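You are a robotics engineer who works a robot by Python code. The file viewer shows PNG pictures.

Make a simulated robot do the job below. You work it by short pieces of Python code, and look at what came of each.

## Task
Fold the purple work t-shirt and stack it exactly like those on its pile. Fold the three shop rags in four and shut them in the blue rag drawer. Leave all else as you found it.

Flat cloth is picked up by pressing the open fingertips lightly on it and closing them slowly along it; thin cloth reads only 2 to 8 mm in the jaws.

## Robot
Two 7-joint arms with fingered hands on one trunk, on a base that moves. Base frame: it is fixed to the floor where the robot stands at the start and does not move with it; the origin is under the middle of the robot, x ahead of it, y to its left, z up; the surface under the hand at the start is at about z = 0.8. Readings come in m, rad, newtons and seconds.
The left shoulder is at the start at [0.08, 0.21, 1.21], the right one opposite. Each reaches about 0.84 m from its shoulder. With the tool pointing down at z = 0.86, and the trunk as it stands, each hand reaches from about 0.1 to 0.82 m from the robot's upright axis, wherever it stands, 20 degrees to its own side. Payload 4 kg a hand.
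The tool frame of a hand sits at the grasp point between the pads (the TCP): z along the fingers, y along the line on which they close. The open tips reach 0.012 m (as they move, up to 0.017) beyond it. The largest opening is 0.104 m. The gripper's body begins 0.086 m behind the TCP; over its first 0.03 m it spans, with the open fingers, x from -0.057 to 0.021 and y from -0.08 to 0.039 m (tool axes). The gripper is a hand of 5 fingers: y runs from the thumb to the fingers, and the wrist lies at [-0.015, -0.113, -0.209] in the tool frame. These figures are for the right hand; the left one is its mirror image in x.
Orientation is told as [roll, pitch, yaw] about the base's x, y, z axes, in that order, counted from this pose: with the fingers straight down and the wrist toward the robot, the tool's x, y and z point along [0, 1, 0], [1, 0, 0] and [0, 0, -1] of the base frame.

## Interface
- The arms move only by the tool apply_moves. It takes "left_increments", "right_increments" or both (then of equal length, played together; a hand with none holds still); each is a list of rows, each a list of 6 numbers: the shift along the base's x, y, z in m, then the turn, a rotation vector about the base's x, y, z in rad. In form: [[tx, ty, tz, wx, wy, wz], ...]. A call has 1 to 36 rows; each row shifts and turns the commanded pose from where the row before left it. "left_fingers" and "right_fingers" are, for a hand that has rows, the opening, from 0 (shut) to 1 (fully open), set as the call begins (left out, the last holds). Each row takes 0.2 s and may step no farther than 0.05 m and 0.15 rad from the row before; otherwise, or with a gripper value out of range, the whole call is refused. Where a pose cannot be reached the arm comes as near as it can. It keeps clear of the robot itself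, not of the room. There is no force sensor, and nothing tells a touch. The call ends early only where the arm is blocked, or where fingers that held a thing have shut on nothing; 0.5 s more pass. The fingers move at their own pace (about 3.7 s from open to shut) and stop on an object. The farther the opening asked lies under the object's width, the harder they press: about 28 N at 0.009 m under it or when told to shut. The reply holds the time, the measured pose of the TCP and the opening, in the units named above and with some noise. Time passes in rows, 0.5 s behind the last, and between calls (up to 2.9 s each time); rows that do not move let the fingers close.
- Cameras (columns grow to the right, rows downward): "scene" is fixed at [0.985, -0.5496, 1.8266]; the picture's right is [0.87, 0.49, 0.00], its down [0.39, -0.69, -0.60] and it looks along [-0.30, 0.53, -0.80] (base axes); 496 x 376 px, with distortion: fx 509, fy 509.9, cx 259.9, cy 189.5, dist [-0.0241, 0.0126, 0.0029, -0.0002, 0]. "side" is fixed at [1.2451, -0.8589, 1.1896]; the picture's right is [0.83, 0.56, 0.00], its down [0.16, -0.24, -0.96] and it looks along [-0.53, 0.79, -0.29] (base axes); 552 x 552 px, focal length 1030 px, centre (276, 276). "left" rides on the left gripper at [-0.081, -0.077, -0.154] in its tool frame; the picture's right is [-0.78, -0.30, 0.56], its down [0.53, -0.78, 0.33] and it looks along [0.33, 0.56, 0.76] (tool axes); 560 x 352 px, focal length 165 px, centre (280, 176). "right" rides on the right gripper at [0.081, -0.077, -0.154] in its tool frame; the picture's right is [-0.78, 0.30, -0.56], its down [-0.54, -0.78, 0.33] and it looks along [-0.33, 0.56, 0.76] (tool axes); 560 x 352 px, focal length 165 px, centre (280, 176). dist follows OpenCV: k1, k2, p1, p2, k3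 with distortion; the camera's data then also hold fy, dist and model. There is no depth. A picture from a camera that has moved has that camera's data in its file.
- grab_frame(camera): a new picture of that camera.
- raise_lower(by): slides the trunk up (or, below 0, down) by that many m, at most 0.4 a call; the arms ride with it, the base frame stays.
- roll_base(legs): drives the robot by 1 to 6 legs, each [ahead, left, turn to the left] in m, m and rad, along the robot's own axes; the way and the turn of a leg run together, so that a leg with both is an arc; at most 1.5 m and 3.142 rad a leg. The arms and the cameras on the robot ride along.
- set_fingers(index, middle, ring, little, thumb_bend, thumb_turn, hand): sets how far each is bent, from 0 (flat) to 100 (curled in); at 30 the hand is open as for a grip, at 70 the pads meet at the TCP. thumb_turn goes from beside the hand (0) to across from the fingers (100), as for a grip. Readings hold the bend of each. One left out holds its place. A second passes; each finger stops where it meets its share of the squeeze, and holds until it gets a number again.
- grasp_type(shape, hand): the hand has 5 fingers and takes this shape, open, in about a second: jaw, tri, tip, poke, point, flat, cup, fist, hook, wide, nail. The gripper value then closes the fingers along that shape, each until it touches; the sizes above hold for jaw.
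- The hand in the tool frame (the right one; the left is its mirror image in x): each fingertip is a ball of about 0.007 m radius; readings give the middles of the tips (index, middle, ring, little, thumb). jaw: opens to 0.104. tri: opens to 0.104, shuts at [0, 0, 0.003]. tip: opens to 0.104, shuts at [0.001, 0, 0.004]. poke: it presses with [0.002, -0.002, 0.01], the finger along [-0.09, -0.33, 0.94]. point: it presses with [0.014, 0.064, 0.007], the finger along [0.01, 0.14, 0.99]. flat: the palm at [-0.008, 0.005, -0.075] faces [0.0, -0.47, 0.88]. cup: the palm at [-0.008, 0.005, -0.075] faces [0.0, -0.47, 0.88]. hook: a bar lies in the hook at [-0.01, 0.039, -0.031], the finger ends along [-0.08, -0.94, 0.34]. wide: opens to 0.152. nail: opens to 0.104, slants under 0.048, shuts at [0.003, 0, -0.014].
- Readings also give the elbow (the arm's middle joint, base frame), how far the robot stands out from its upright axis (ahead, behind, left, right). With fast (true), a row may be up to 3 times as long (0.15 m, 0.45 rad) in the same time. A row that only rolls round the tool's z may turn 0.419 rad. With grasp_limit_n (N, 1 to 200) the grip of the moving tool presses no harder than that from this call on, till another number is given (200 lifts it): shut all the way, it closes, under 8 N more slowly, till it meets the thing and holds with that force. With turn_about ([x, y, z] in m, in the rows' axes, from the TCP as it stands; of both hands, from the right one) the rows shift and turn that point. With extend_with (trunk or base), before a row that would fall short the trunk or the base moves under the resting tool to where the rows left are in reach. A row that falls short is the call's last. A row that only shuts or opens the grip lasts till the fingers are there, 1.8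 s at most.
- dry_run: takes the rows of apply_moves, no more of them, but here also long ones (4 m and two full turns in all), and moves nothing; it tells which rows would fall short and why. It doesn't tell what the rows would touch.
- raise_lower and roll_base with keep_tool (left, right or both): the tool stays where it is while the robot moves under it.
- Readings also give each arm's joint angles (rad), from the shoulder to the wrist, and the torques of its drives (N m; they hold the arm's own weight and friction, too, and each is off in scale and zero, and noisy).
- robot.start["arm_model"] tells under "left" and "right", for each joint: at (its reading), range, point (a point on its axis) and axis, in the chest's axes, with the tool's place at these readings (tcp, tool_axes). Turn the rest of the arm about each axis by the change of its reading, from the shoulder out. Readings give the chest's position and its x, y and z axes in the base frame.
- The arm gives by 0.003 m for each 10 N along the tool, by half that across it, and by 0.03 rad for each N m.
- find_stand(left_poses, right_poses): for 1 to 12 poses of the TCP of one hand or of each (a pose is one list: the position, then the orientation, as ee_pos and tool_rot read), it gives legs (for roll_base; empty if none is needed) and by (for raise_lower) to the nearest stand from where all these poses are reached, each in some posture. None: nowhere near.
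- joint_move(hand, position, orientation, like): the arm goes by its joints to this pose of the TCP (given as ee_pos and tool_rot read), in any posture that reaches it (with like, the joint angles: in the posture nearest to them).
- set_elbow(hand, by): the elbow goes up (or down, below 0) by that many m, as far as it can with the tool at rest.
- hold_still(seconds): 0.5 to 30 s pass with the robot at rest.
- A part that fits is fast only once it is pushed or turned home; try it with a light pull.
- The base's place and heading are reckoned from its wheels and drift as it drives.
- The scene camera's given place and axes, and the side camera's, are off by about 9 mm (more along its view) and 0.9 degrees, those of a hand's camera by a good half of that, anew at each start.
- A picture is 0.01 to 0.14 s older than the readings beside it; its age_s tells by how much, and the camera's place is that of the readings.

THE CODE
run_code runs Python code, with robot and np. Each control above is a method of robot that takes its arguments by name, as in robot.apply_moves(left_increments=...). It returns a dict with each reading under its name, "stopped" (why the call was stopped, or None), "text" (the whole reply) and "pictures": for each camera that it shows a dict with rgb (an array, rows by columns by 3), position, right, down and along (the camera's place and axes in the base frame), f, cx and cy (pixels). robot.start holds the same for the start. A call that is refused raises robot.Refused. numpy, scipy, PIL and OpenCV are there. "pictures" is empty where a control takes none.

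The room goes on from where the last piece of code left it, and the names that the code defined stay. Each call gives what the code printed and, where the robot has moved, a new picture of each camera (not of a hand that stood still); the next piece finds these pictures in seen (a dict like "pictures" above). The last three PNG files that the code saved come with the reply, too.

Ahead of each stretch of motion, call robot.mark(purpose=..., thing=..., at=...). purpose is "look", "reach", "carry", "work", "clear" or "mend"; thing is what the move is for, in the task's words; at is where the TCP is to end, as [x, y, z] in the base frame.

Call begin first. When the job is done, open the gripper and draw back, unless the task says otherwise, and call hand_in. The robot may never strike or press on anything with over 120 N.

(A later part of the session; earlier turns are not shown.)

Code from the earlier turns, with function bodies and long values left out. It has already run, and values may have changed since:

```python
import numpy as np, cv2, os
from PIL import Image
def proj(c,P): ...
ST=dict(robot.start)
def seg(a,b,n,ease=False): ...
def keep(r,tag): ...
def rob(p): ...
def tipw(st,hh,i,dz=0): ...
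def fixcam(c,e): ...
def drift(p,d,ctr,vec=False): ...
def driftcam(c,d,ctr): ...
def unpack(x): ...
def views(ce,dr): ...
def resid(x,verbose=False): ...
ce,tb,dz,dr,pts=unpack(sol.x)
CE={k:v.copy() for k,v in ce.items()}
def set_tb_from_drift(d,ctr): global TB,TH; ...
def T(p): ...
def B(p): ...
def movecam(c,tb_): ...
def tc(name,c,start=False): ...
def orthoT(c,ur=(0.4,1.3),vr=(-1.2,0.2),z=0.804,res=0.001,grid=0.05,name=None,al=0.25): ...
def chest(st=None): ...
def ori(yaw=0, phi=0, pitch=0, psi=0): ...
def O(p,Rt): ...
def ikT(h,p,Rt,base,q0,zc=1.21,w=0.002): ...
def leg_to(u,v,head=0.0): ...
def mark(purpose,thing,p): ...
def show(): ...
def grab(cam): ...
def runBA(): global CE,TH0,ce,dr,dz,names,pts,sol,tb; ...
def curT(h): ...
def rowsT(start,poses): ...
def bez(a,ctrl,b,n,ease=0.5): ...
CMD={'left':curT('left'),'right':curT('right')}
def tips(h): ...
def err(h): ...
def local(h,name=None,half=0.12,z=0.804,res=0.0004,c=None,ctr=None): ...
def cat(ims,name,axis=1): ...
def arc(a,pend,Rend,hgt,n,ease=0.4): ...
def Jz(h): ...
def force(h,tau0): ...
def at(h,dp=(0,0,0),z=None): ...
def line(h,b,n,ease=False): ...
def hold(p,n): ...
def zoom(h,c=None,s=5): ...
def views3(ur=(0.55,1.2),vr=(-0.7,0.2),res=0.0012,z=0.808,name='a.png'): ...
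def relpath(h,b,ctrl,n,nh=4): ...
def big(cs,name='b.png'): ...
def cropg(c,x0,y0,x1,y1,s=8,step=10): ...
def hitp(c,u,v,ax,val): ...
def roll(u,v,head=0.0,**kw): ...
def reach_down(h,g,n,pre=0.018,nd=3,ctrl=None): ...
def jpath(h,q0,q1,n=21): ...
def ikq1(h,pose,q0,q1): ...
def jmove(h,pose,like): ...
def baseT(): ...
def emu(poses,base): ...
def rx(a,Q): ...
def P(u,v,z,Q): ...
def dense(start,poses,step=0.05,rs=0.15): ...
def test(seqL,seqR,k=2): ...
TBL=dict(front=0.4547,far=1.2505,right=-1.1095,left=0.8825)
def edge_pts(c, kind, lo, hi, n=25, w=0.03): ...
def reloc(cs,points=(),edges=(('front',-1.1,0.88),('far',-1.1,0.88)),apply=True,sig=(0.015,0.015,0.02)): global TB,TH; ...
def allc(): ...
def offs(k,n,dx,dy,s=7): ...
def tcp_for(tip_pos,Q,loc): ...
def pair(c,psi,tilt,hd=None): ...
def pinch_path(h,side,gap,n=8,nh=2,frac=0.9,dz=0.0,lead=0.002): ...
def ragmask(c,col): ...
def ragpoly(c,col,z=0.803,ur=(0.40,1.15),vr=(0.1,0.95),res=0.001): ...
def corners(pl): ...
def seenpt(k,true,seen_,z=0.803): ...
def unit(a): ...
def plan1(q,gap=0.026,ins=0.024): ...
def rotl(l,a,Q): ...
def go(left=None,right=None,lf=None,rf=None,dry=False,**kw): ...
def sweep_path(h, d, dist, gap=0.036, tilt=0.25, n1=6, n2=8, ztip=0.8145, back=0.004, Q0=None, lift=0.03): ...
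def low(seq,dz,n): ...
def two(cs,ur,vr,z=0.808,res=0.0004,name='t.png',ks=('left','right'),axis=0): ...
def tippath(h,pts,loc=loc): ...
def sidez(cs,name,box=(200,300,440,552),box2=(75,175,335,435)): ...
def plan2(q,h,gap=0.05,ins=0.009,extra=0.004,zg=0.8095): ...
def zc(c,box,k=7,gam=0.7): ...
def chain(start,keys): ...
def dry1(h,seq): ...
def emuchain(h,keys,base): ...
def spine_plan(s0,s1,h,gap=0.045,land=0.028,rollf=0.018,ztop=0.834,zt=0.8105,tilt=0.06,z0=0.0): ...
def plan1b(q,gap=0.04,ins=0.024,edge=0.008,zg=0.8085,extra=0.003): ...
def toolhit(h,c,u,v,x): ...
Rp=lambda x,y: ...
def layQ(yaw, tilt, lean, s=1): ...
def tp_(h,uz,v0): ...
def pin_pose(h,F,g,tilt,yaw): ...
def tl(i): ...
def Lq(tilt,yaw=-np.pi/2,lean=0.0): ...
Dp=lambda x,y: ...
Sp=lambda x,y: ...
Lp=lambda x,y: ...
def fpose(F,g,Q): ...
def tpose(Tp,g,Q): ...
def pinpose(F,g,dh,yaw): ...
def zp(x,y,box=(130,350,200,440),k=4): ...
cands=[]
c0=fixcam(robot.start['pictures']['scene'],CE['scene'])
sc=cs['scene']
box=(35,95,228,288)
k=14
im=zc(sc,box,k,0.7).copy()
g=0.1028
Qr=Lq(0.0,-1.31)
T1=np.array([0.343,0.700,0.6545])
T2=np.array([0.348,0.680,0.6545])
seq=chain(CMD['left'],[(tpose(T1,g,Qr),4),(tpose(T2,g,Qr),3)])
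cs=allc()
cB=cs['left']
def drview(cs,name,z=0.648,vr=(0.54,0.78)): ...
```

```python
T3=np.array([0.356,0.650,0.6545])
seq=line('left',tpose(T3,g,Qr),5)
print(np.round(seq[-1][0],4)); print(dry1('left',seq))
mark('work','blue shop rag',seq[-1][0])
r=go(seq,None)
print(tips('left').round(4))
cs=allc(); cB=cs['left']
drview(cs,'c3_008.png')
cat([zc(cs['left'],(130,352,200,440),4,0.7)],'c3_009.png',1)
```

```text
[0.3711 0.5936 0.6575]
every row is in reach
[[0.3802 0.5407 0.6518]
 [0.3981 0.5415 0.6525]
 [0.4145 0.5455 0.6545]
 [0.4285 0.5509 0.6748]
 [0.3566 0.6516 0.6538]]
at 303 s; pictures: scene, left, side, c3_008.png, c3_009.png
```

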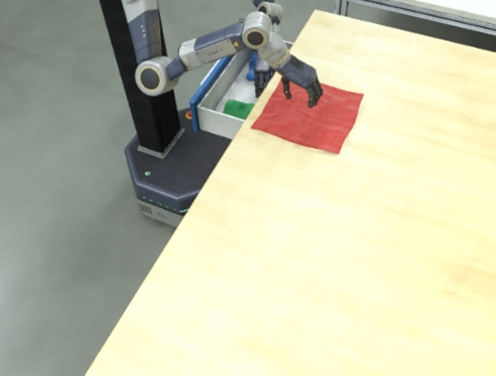

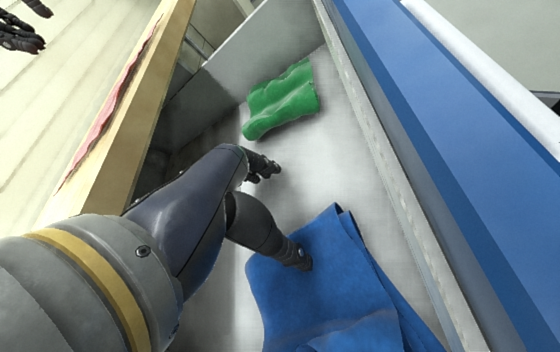

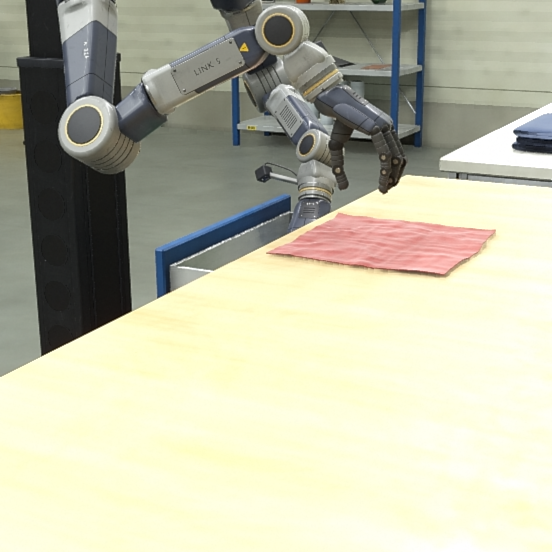

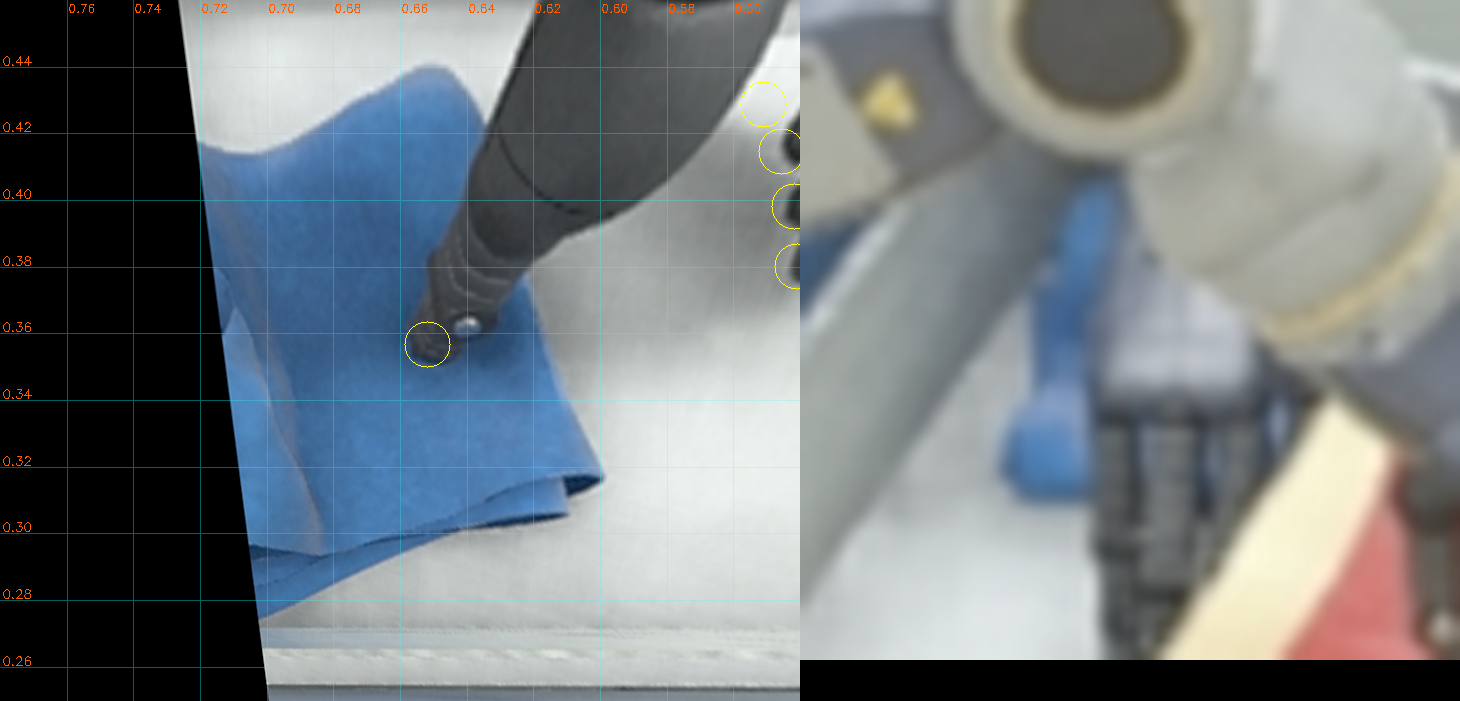

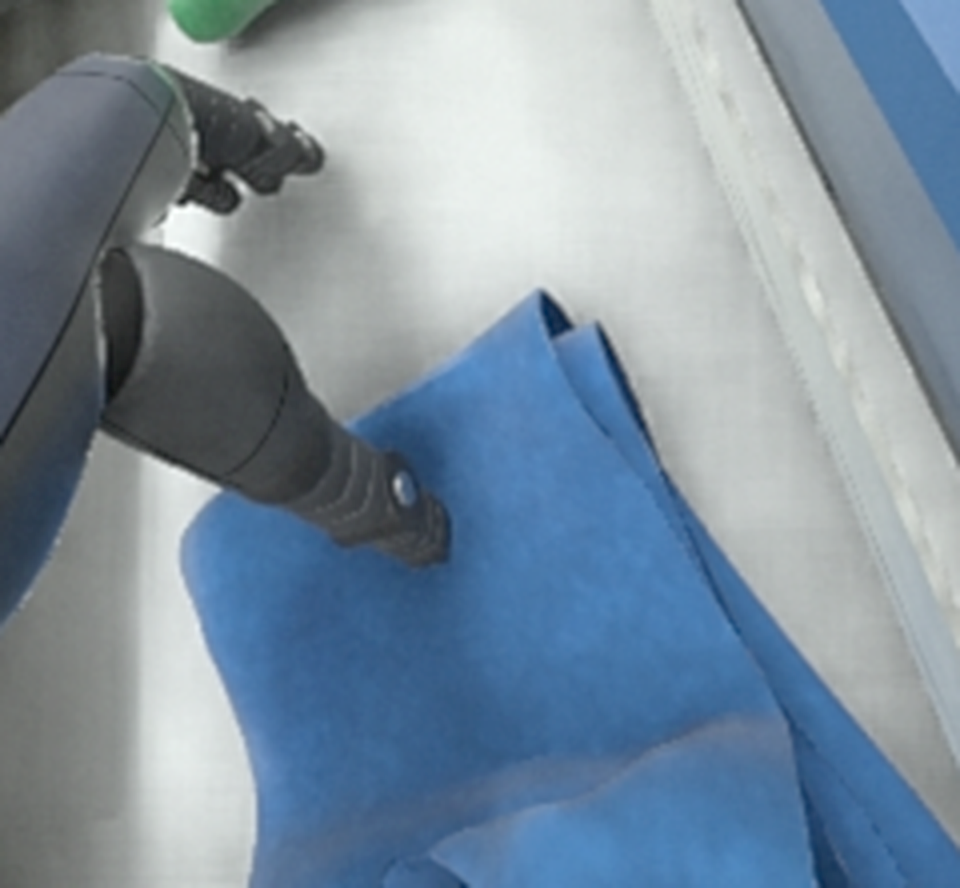

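```python
p0=CMD['left'][0]
A=(p0+[-0.003,0.004,0.03],Qr); Bq=Lq(0.0,-1.40)
Bp=(np.array([0.362,0.665,0.715]),Bq)
seq=seg(CMD['left'],A,2)+bez(A,[p0+[-0.005,0.015,0.06]],Bp,5)
print(dry1('left',seq))
mark('look','blue shop rag',Bp[0])
r=go(seq,None,lf=0.6)
print(tips('left').round(4))
cs=allc(); cB=cs['left']
drview(cs,'c3_010.png')
cat([zc(cs['left'],(130,352,200,440),4,0.7)],'c3_011.png',1)
```

```text
every row is in reach
[[0.3634 0.6277 0.7109]
 [0.3802 0.631  0.7105]
 [0.3969 0.6326 0.7142]
 [0.4122 0.6333 0.7264]
 [0.357  0.7046 0.711 ]]
at 305 s; pictures: scene, left, side, c3_010.png, c3_011.png
```

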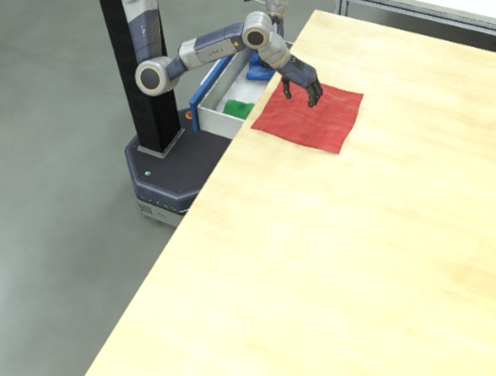

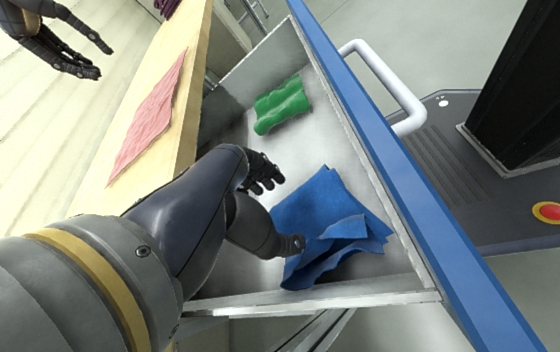

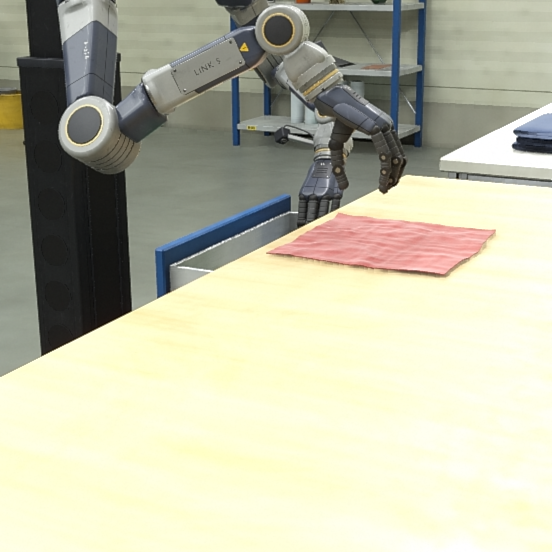

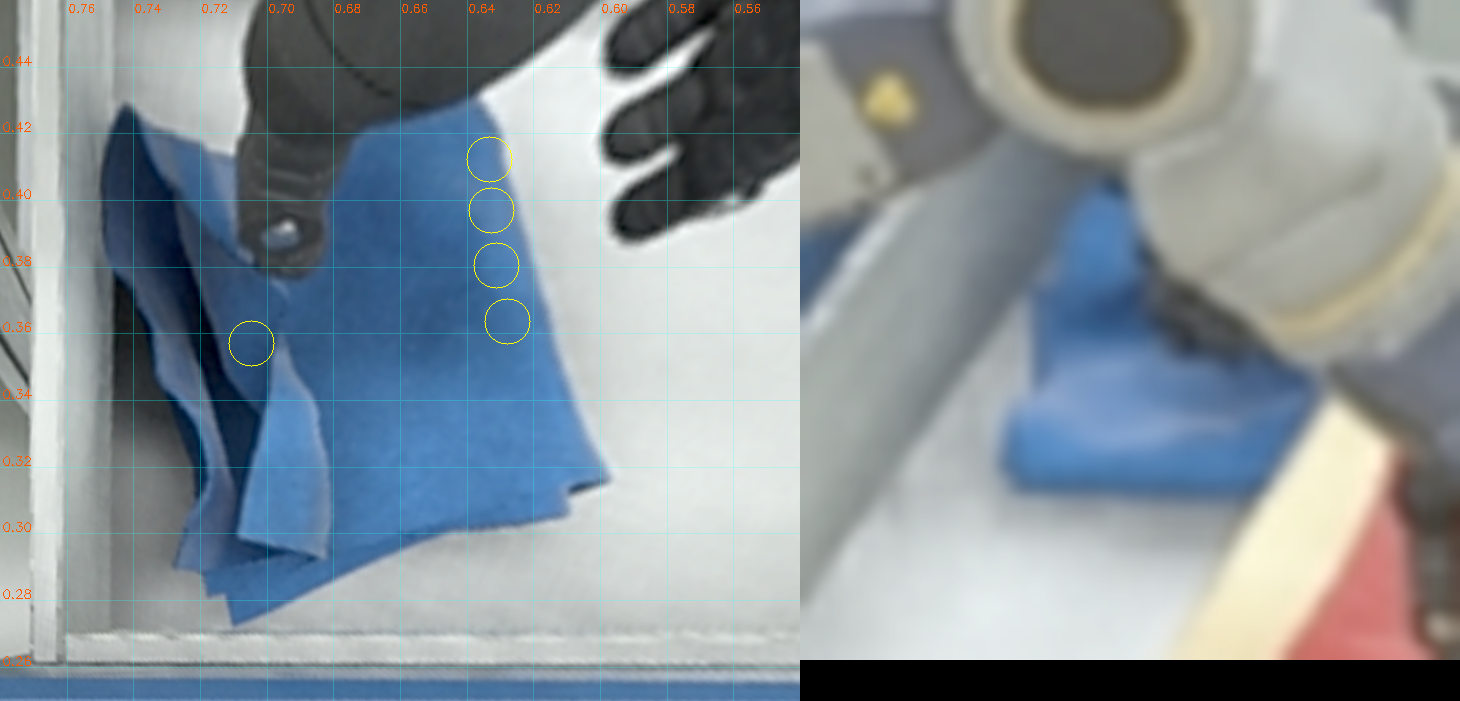

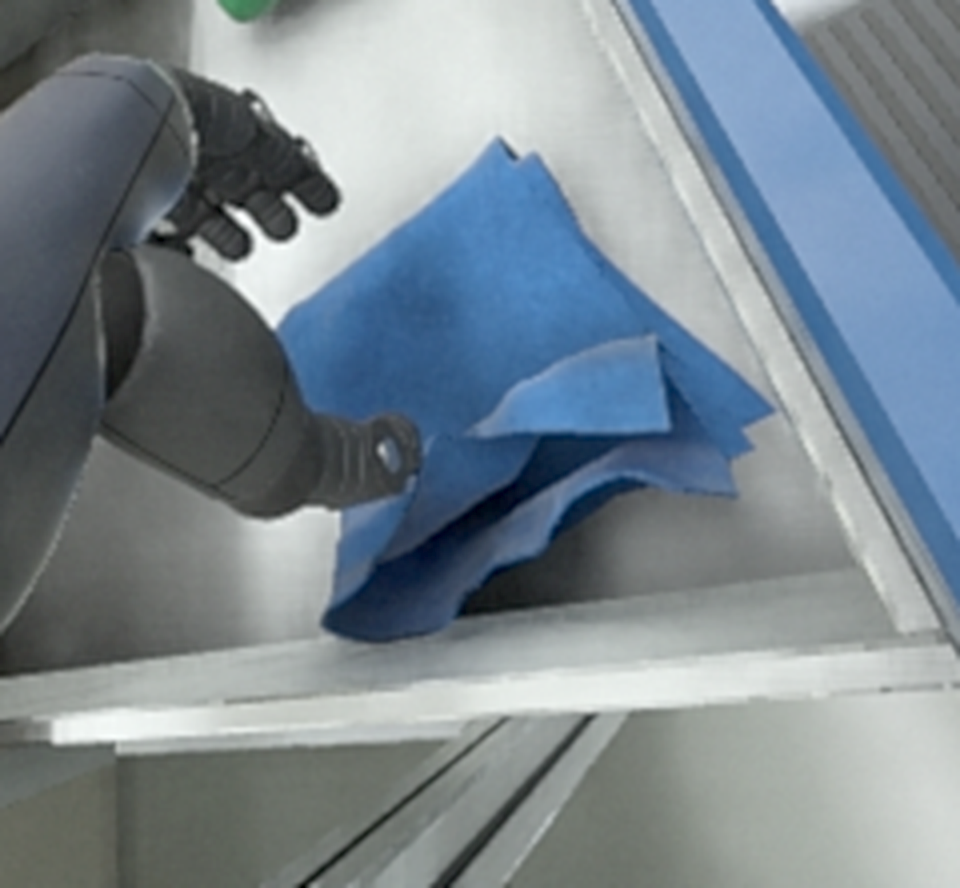

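```python
yaw0=-1.30; g0=0.014
F0=np.array([0.355,0.650,0.6492])
pA=pinpose(F0+[0,0,0.05],g0,0.002,yaw0); pB=pinpose(F0+[0,0,0.012],g0,0.002,yaw0); pC=pinpose(F0,g0,0.002,yaw0)
seq=chain(CMD['left'],[(pA,7),(pB,3),(pC,3)])
print(dry1('left',seq))
tau0=np.array(ST['left_joint torques'])
mark('reach','blue shop rag',pC[0])
r=go(seq,None,lf=g0/0.104)
print(tips('left').round(4), force('left',tau0), err('left'), ST['left_gripper'] if 'left_gripper' in ST else '')
cs=allc(); cB=cs['left']
drview(cs,'c3_012.png')
cat([zc(cs['left'],(130,352,200,440),4,0.7)],'c3_013.png',1)
```

```text
every row is in reach
[[0.3507 0.6492 0.6508]
 [0.3675 0.6521 0.6511]
 [0.3852 0.6558 0.6539]
 [0.3995 0.6568 0.6661]
 [0.3481 0.6765 0.6531]] (array([0.5, 1.4, 7.9]), 6.7) (array([ 1.8, -0.1,  1.5]), array([-0.008,  0.003,  0.003]))
at 308 s; pictures: scene, left, side, c3_012.png, c3_013.png
```

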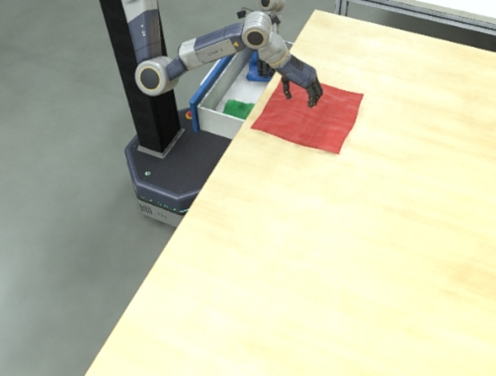

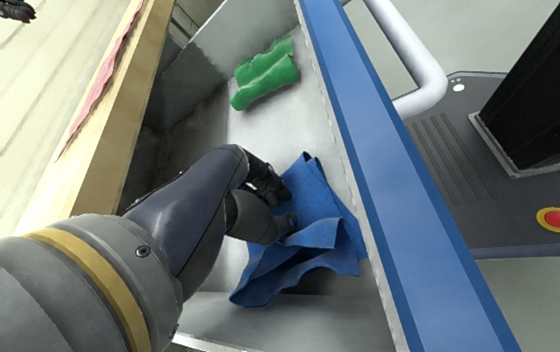

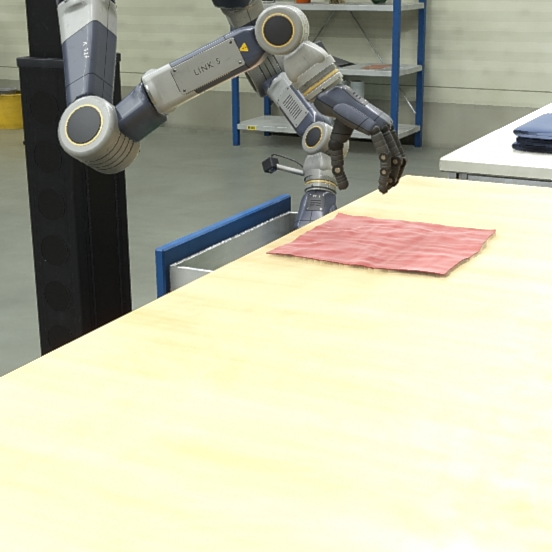

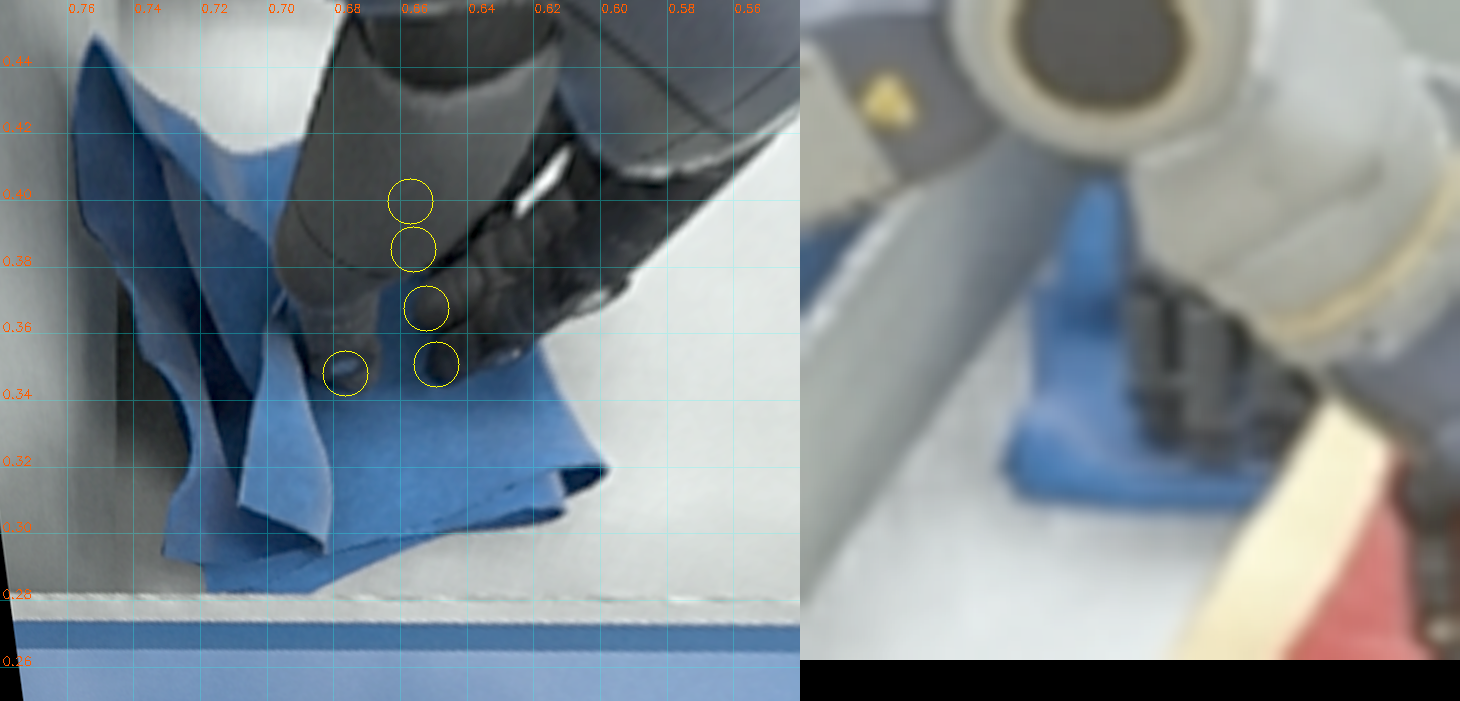

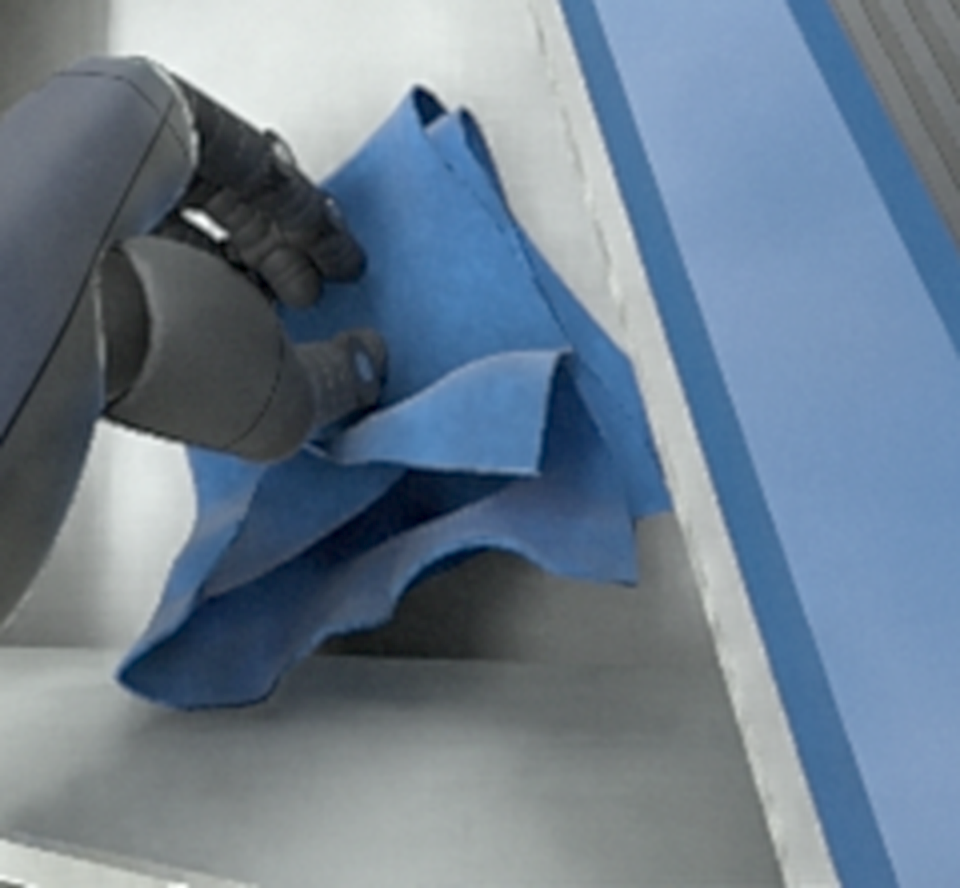

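```python
yaw1=yaw0-0.29; F1=np.array([0.358,0.635,0.6495])
seq=[pinpose(F0+(F1-F0)*s,g0,0.002,yaw0+(yaw1-yaw0)*s) for s in (0.15,0.38,0.62,0.85,1.0)]
OPc=[pinpose(F1,min(0.07,g0+0.0056*i),0.002+0.002*min(1,i/3),yaw1) for i in range(1,11)]
print(dry1('left',seq+OPc))
mark('work','blue shop rag',seq[-1][0])
r=go(seq,None)
print(tips('left').round(4), force('left',tau0), err('left'))
cs=allc(); cB=cs['left']
drview(cs,'c3_014.png')
cat([zc(cs['left'],(130,352,200,440),4,0.7)],'c3_015.png',1)
```

```text
every row is in reach
[[0.3539 0.6356 0.6509]
 [0.3703 0.6349 0.6512]
 [0.3881 0.633  0.654 ]
 [0.4021 0.6298 0.6662]
 [0.3586 0.6635 0.6532]] (array([ 1.1, -0.9,  4.9]), 6.3) (array([1.3, 0.5, 1.3]), array([-0.006,  0.005, -0.002]))
at 309 s; pictures: scene, left, side, c3_014.png, c3_015.png
```

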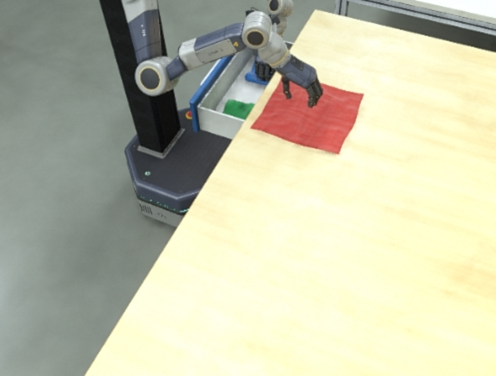

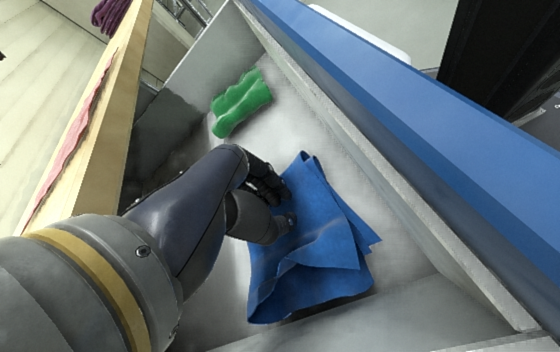

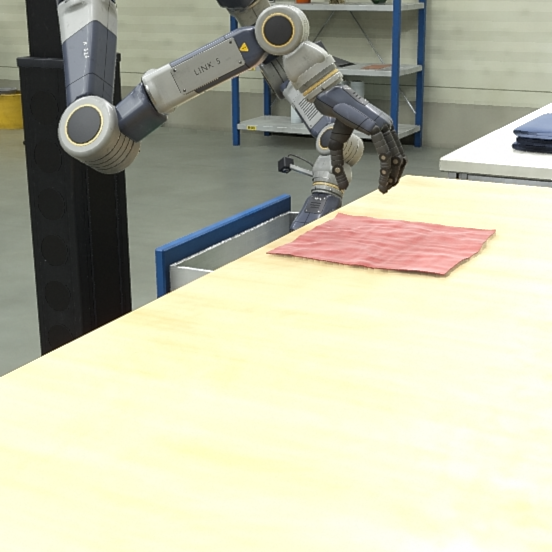

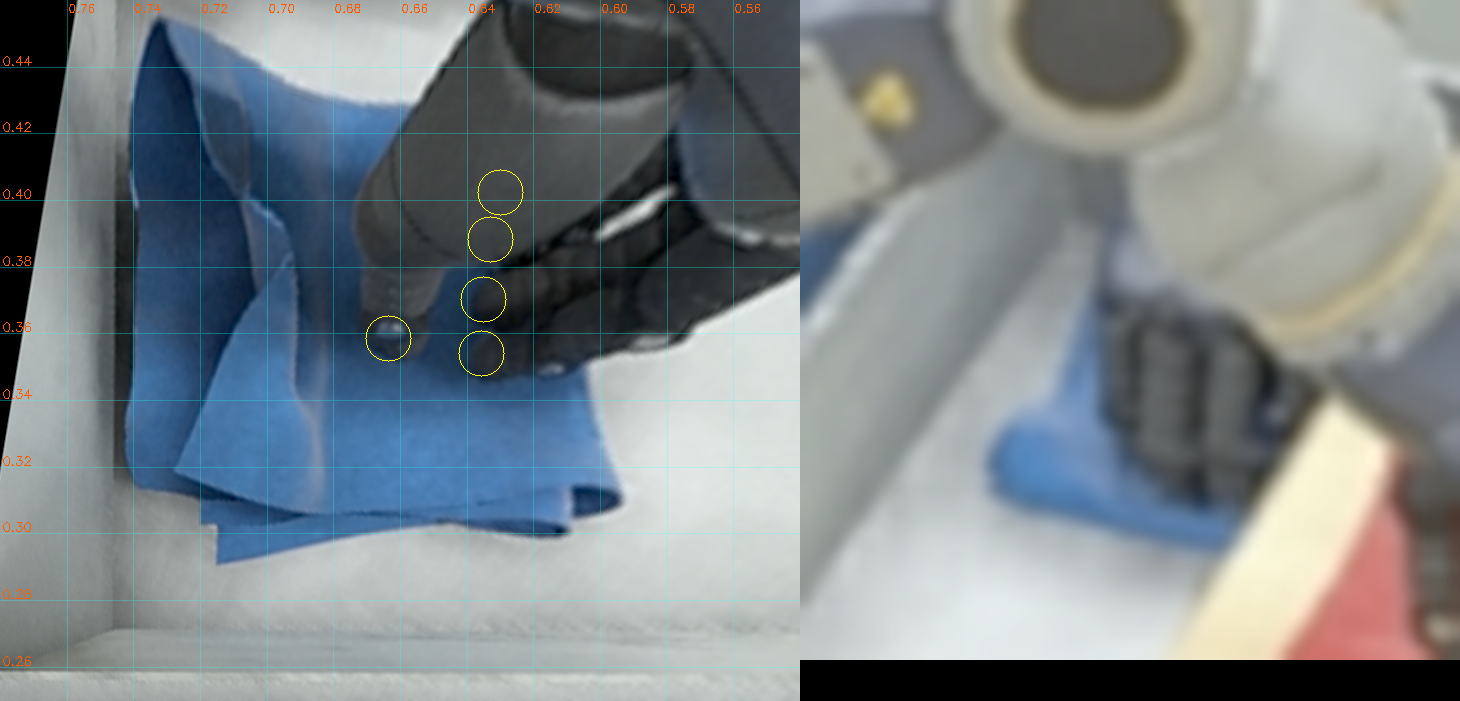

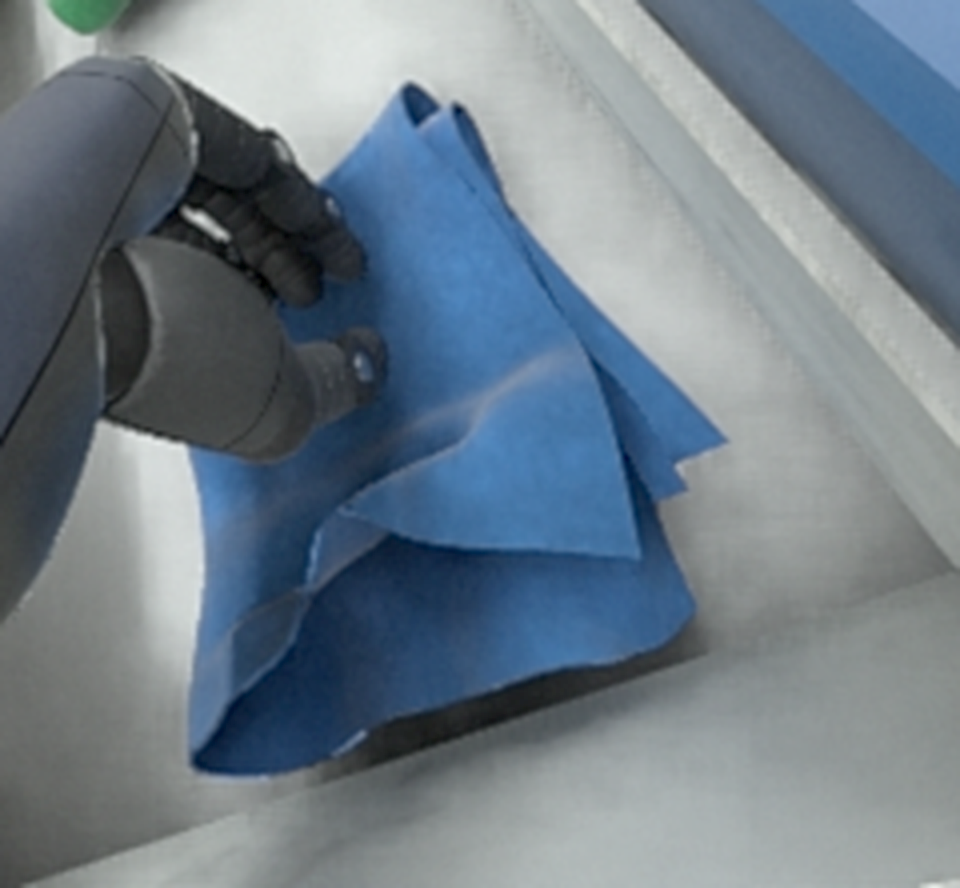

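```python
gE=0.076
OPc=[pinpose(F1+[0,-0.004*min(1,i/4),0],min(gE,g0+0.0056*i),0.002+0.0022*min(1,i/2),yaw1) for i in range(1,12)]
print(np.round(OPc[-1][0],4))
mark('work','blue shop rag',OPc[-1][0])
r=go(OPc,None,lf=gE/0.104)
print(tips('left').round(4), force('left',tau0), err('left'))
cs=allc(); cB=cs['left']
drview(cs,'c3_016.png')
cat([zc(cs['left'],(130,352,200,440),4,0.7)],'c3_017.png',1)
```

```text
[0.3589 0.6756 0.6556]
[[0.3533 0.6489 0.651 ]
 [0.3703 0.6443 0.6514]
 [0.3885 0.6514 0.6551]
 [0.4018 0.648  0.6669]
 [0.3611 0.7005 0.654 ]] (array([ 1.2, -1.9,  3.2]), 5.7) (array([1.5, 0.2, 0.5]), array([-0.003,  0.   , -0.001]))
at 312 s; pictures: scene, left, side, c3_016.png, c3_017.png
```

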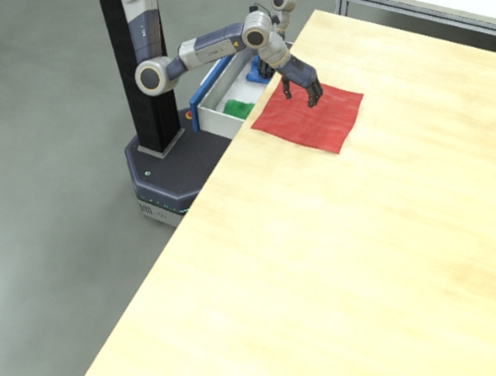

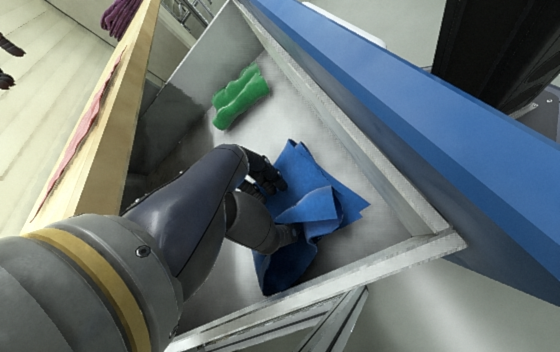

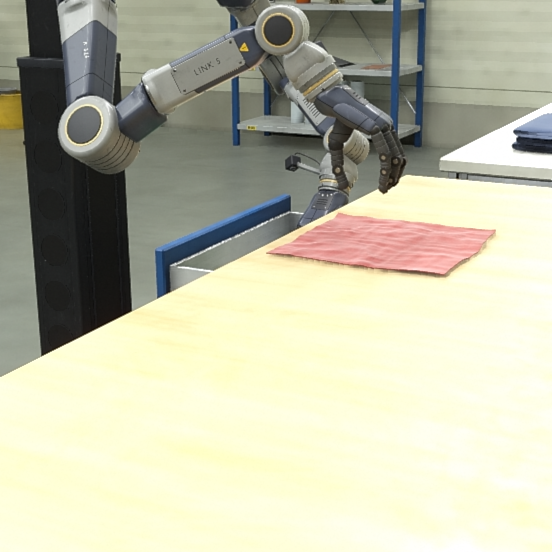

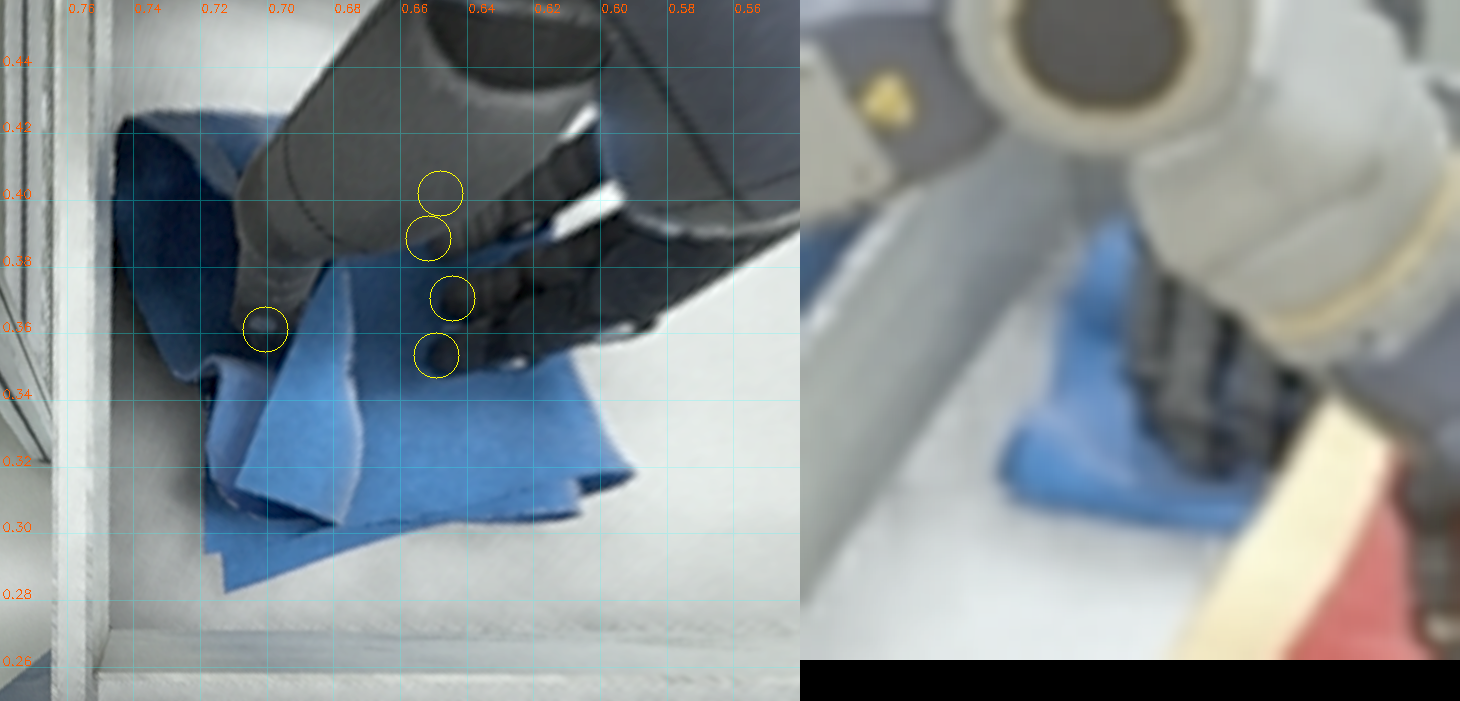

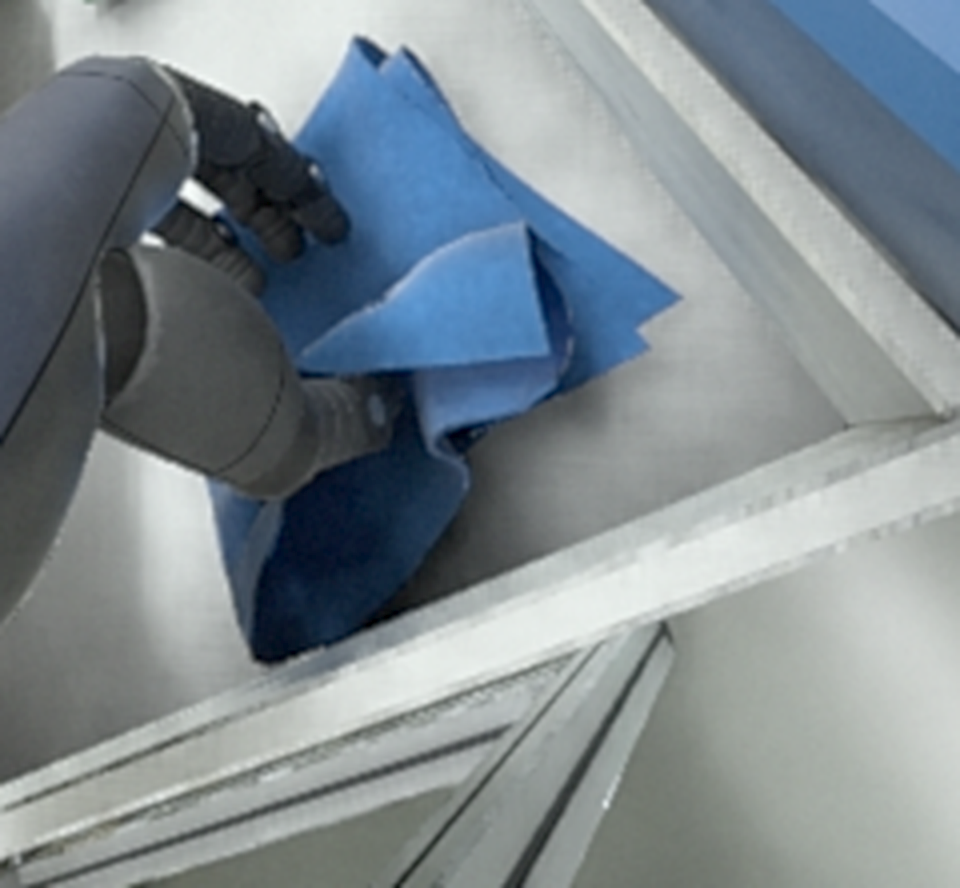

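```python
seq=[at('left',(0,0,0.002)),at('left',(0,0,0.003))]+hold(at('left',(0,0,0.0035)),4)+[at('left',(0,0,d)) for d in(0.012,0.028,0.048,0.065)]
mark('clear','blue shop rag',seq[-1][0])
r=go(seq,None)
print(tips('left').round(4), err('left'))
cs=allc(); cB=cs['left']
drview(cs,'c3_018.png')
cat([zc(cs['left'],(130,352,200,440),4,0.7)],'c3_019.png',1)
```

```text
[[0.353  0.6321 0.7145]
 [0.37   0.6313 0.7154]
 [0.3879 0.6306 0.718 ]
 [0.4031 0.6288 0.7313]
 [0.3602 0.723  0.7199]] (array([ 1.6,  1.1, -0.3]), array([ 0.002,  0.002, -0.001]))
at 314 s; pictures: scene, left, side, c3_018.png, c3_019.png
```

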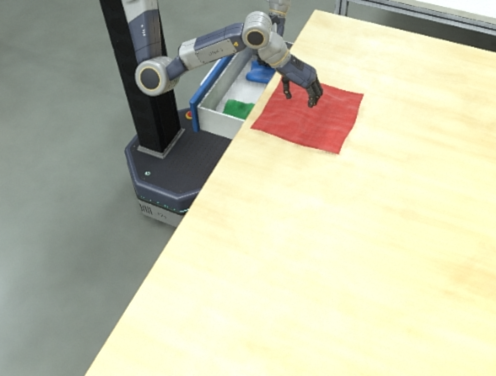

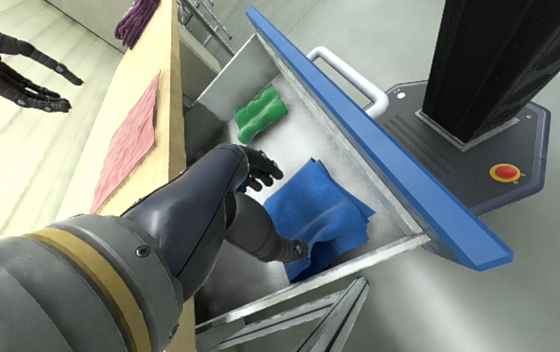

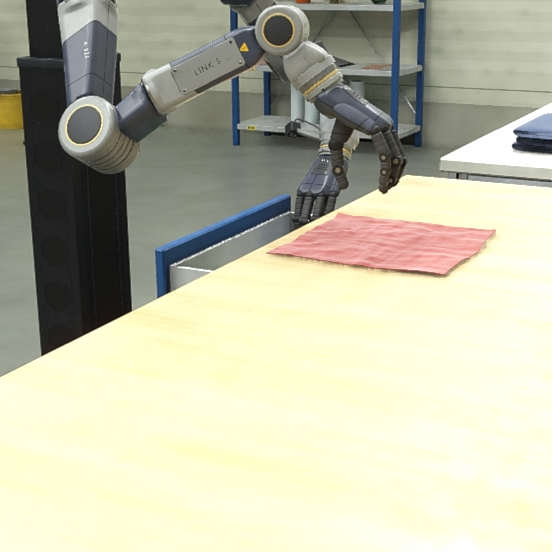

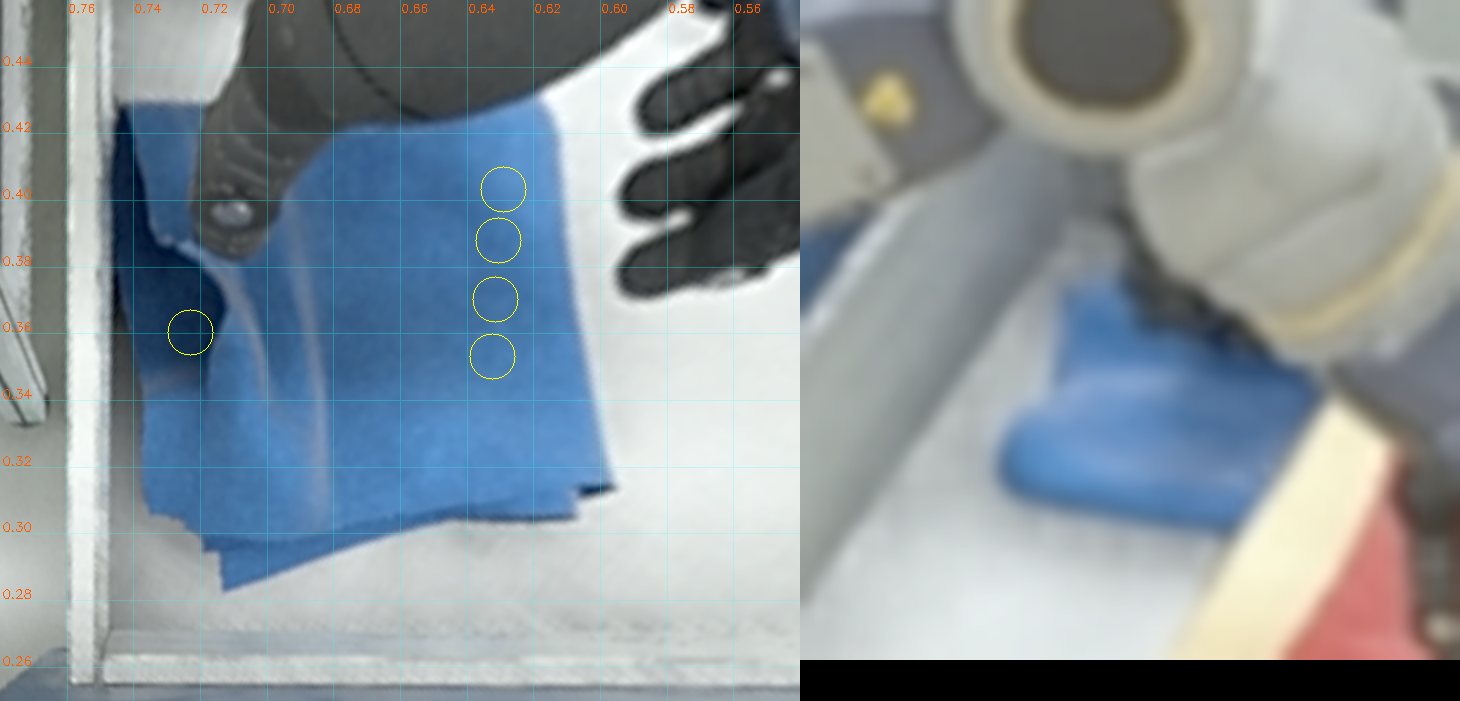

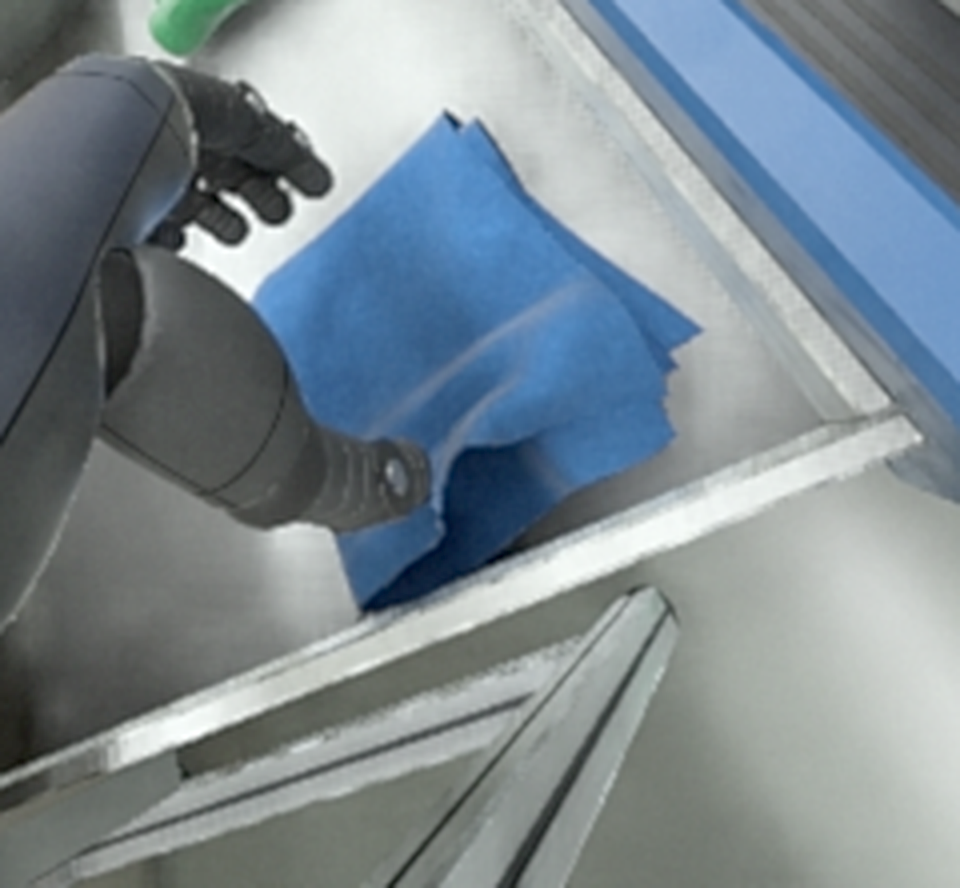

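```python
for k in('right','scene'):
    pl=ragpoly(cs[k],'red'); print(k,corners(pl))
cat([orthoT(cs['right'],(0.43,0.80),(0.20,0.57),z=0.803,res=0.0005,grid=0.02),orthoT(cs['scene'],(0.43,0.80),(0.20,0.57),z=0.803,res=0.0005,grid=0.02)],'c3_020.png',1)
am=robot.start['arm_model']['left']
print(am.keys() if isinstance(am,dict) else type(am))
print([j['range'] for j in am['joints']] if 'joints' in am else am)
show()
```

```text
right {'FL': array([0.744, 0.514]), 'FR': array([0.733, 0.266]), 'NL': array([0.482, 0.516]), 'NR': array([0.486, 0.257])}
scene {'FL': array([0.735, 0.514]), 'FR': array([0.741, 0.259]), 'NL': array([0.486, 0.495]), 'NR': array([0.483, 0.26 ])}
dict_keys(['at', 'range', 'point', 'axis', 'slides', 'tcp', 'tool_axes'])
{'at': [-1.05837, 1.03742, 1.3528, 2.26264, -0.69621, -1.68564, -0.89239], 'range': [[-1.8675, 1.8675], [-1.15192, 2.16421], [-2.56563, 2.56563], [0.03491, 2.56563], [-2.86234, 2.86234], [-2.00713, 2.00713], [-3.00197, 3.00197]], 'point': [[0.0773, 0.211, 0.0701], [0.0775, 0.211, 0.0001], [0.1156, 0.1434, -0.0455], [0.1864, -0.022, -0.1558], [0.2092, 0.059, -0.1054], [0.2962, 0.2169, -0.0099], [0.3386, 0.2169, -0.0656]], 'axis': [[-0.0021, 0.0008, 1.0], [-0.8716, -0.4903, -0.0014], [-0.4232, 0.7509, 0.507], [0.0531, -0.5381, 0.8412], [-0.4265, -0.7739, -0.4681], [0.6199, -0.627, 0.4718], [-0.6055, 0.0003, 0.7958]], 'slides': [False, False, False, False, False, False, False], 'tcp': [0.4107, 0.2018, -0.2186], 'tool_axes': [[-0.0003, 1.0, -0.0006], [1.0, 0.0003, 0.0046], [0.0046, -0.0006, -1.0]]}
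t 314.3 stopped None base [0.055 0.532] -0.014 chest z 1.2093
left [0.3604 0.6767 0.7203] rot [-0.002  0.049 -1.591] gap 0.0732 elb [0.16 0.97 1.01] 
   q [1.417, 0.829, -2.149, 1.7, 1.288, -0.948, -1.19] tau [-0.57, 3.11, 4.58, 5.15, 1.04, 0.25, -0.07]
right [0.6016 0.3308 0.8995] rot [0.002 0.003 0.247] gap 0.0439 elb [0.25 0.2  0.96] 
   q [0.712, 0.651, -0.892, 1.646, 0.51, -1.382, 0.065] tau [-0.05, 6.55, 3.2, 4.36, -0.04, 0.92, 0.09]
at 314 s; pictures: c3_020.png
```

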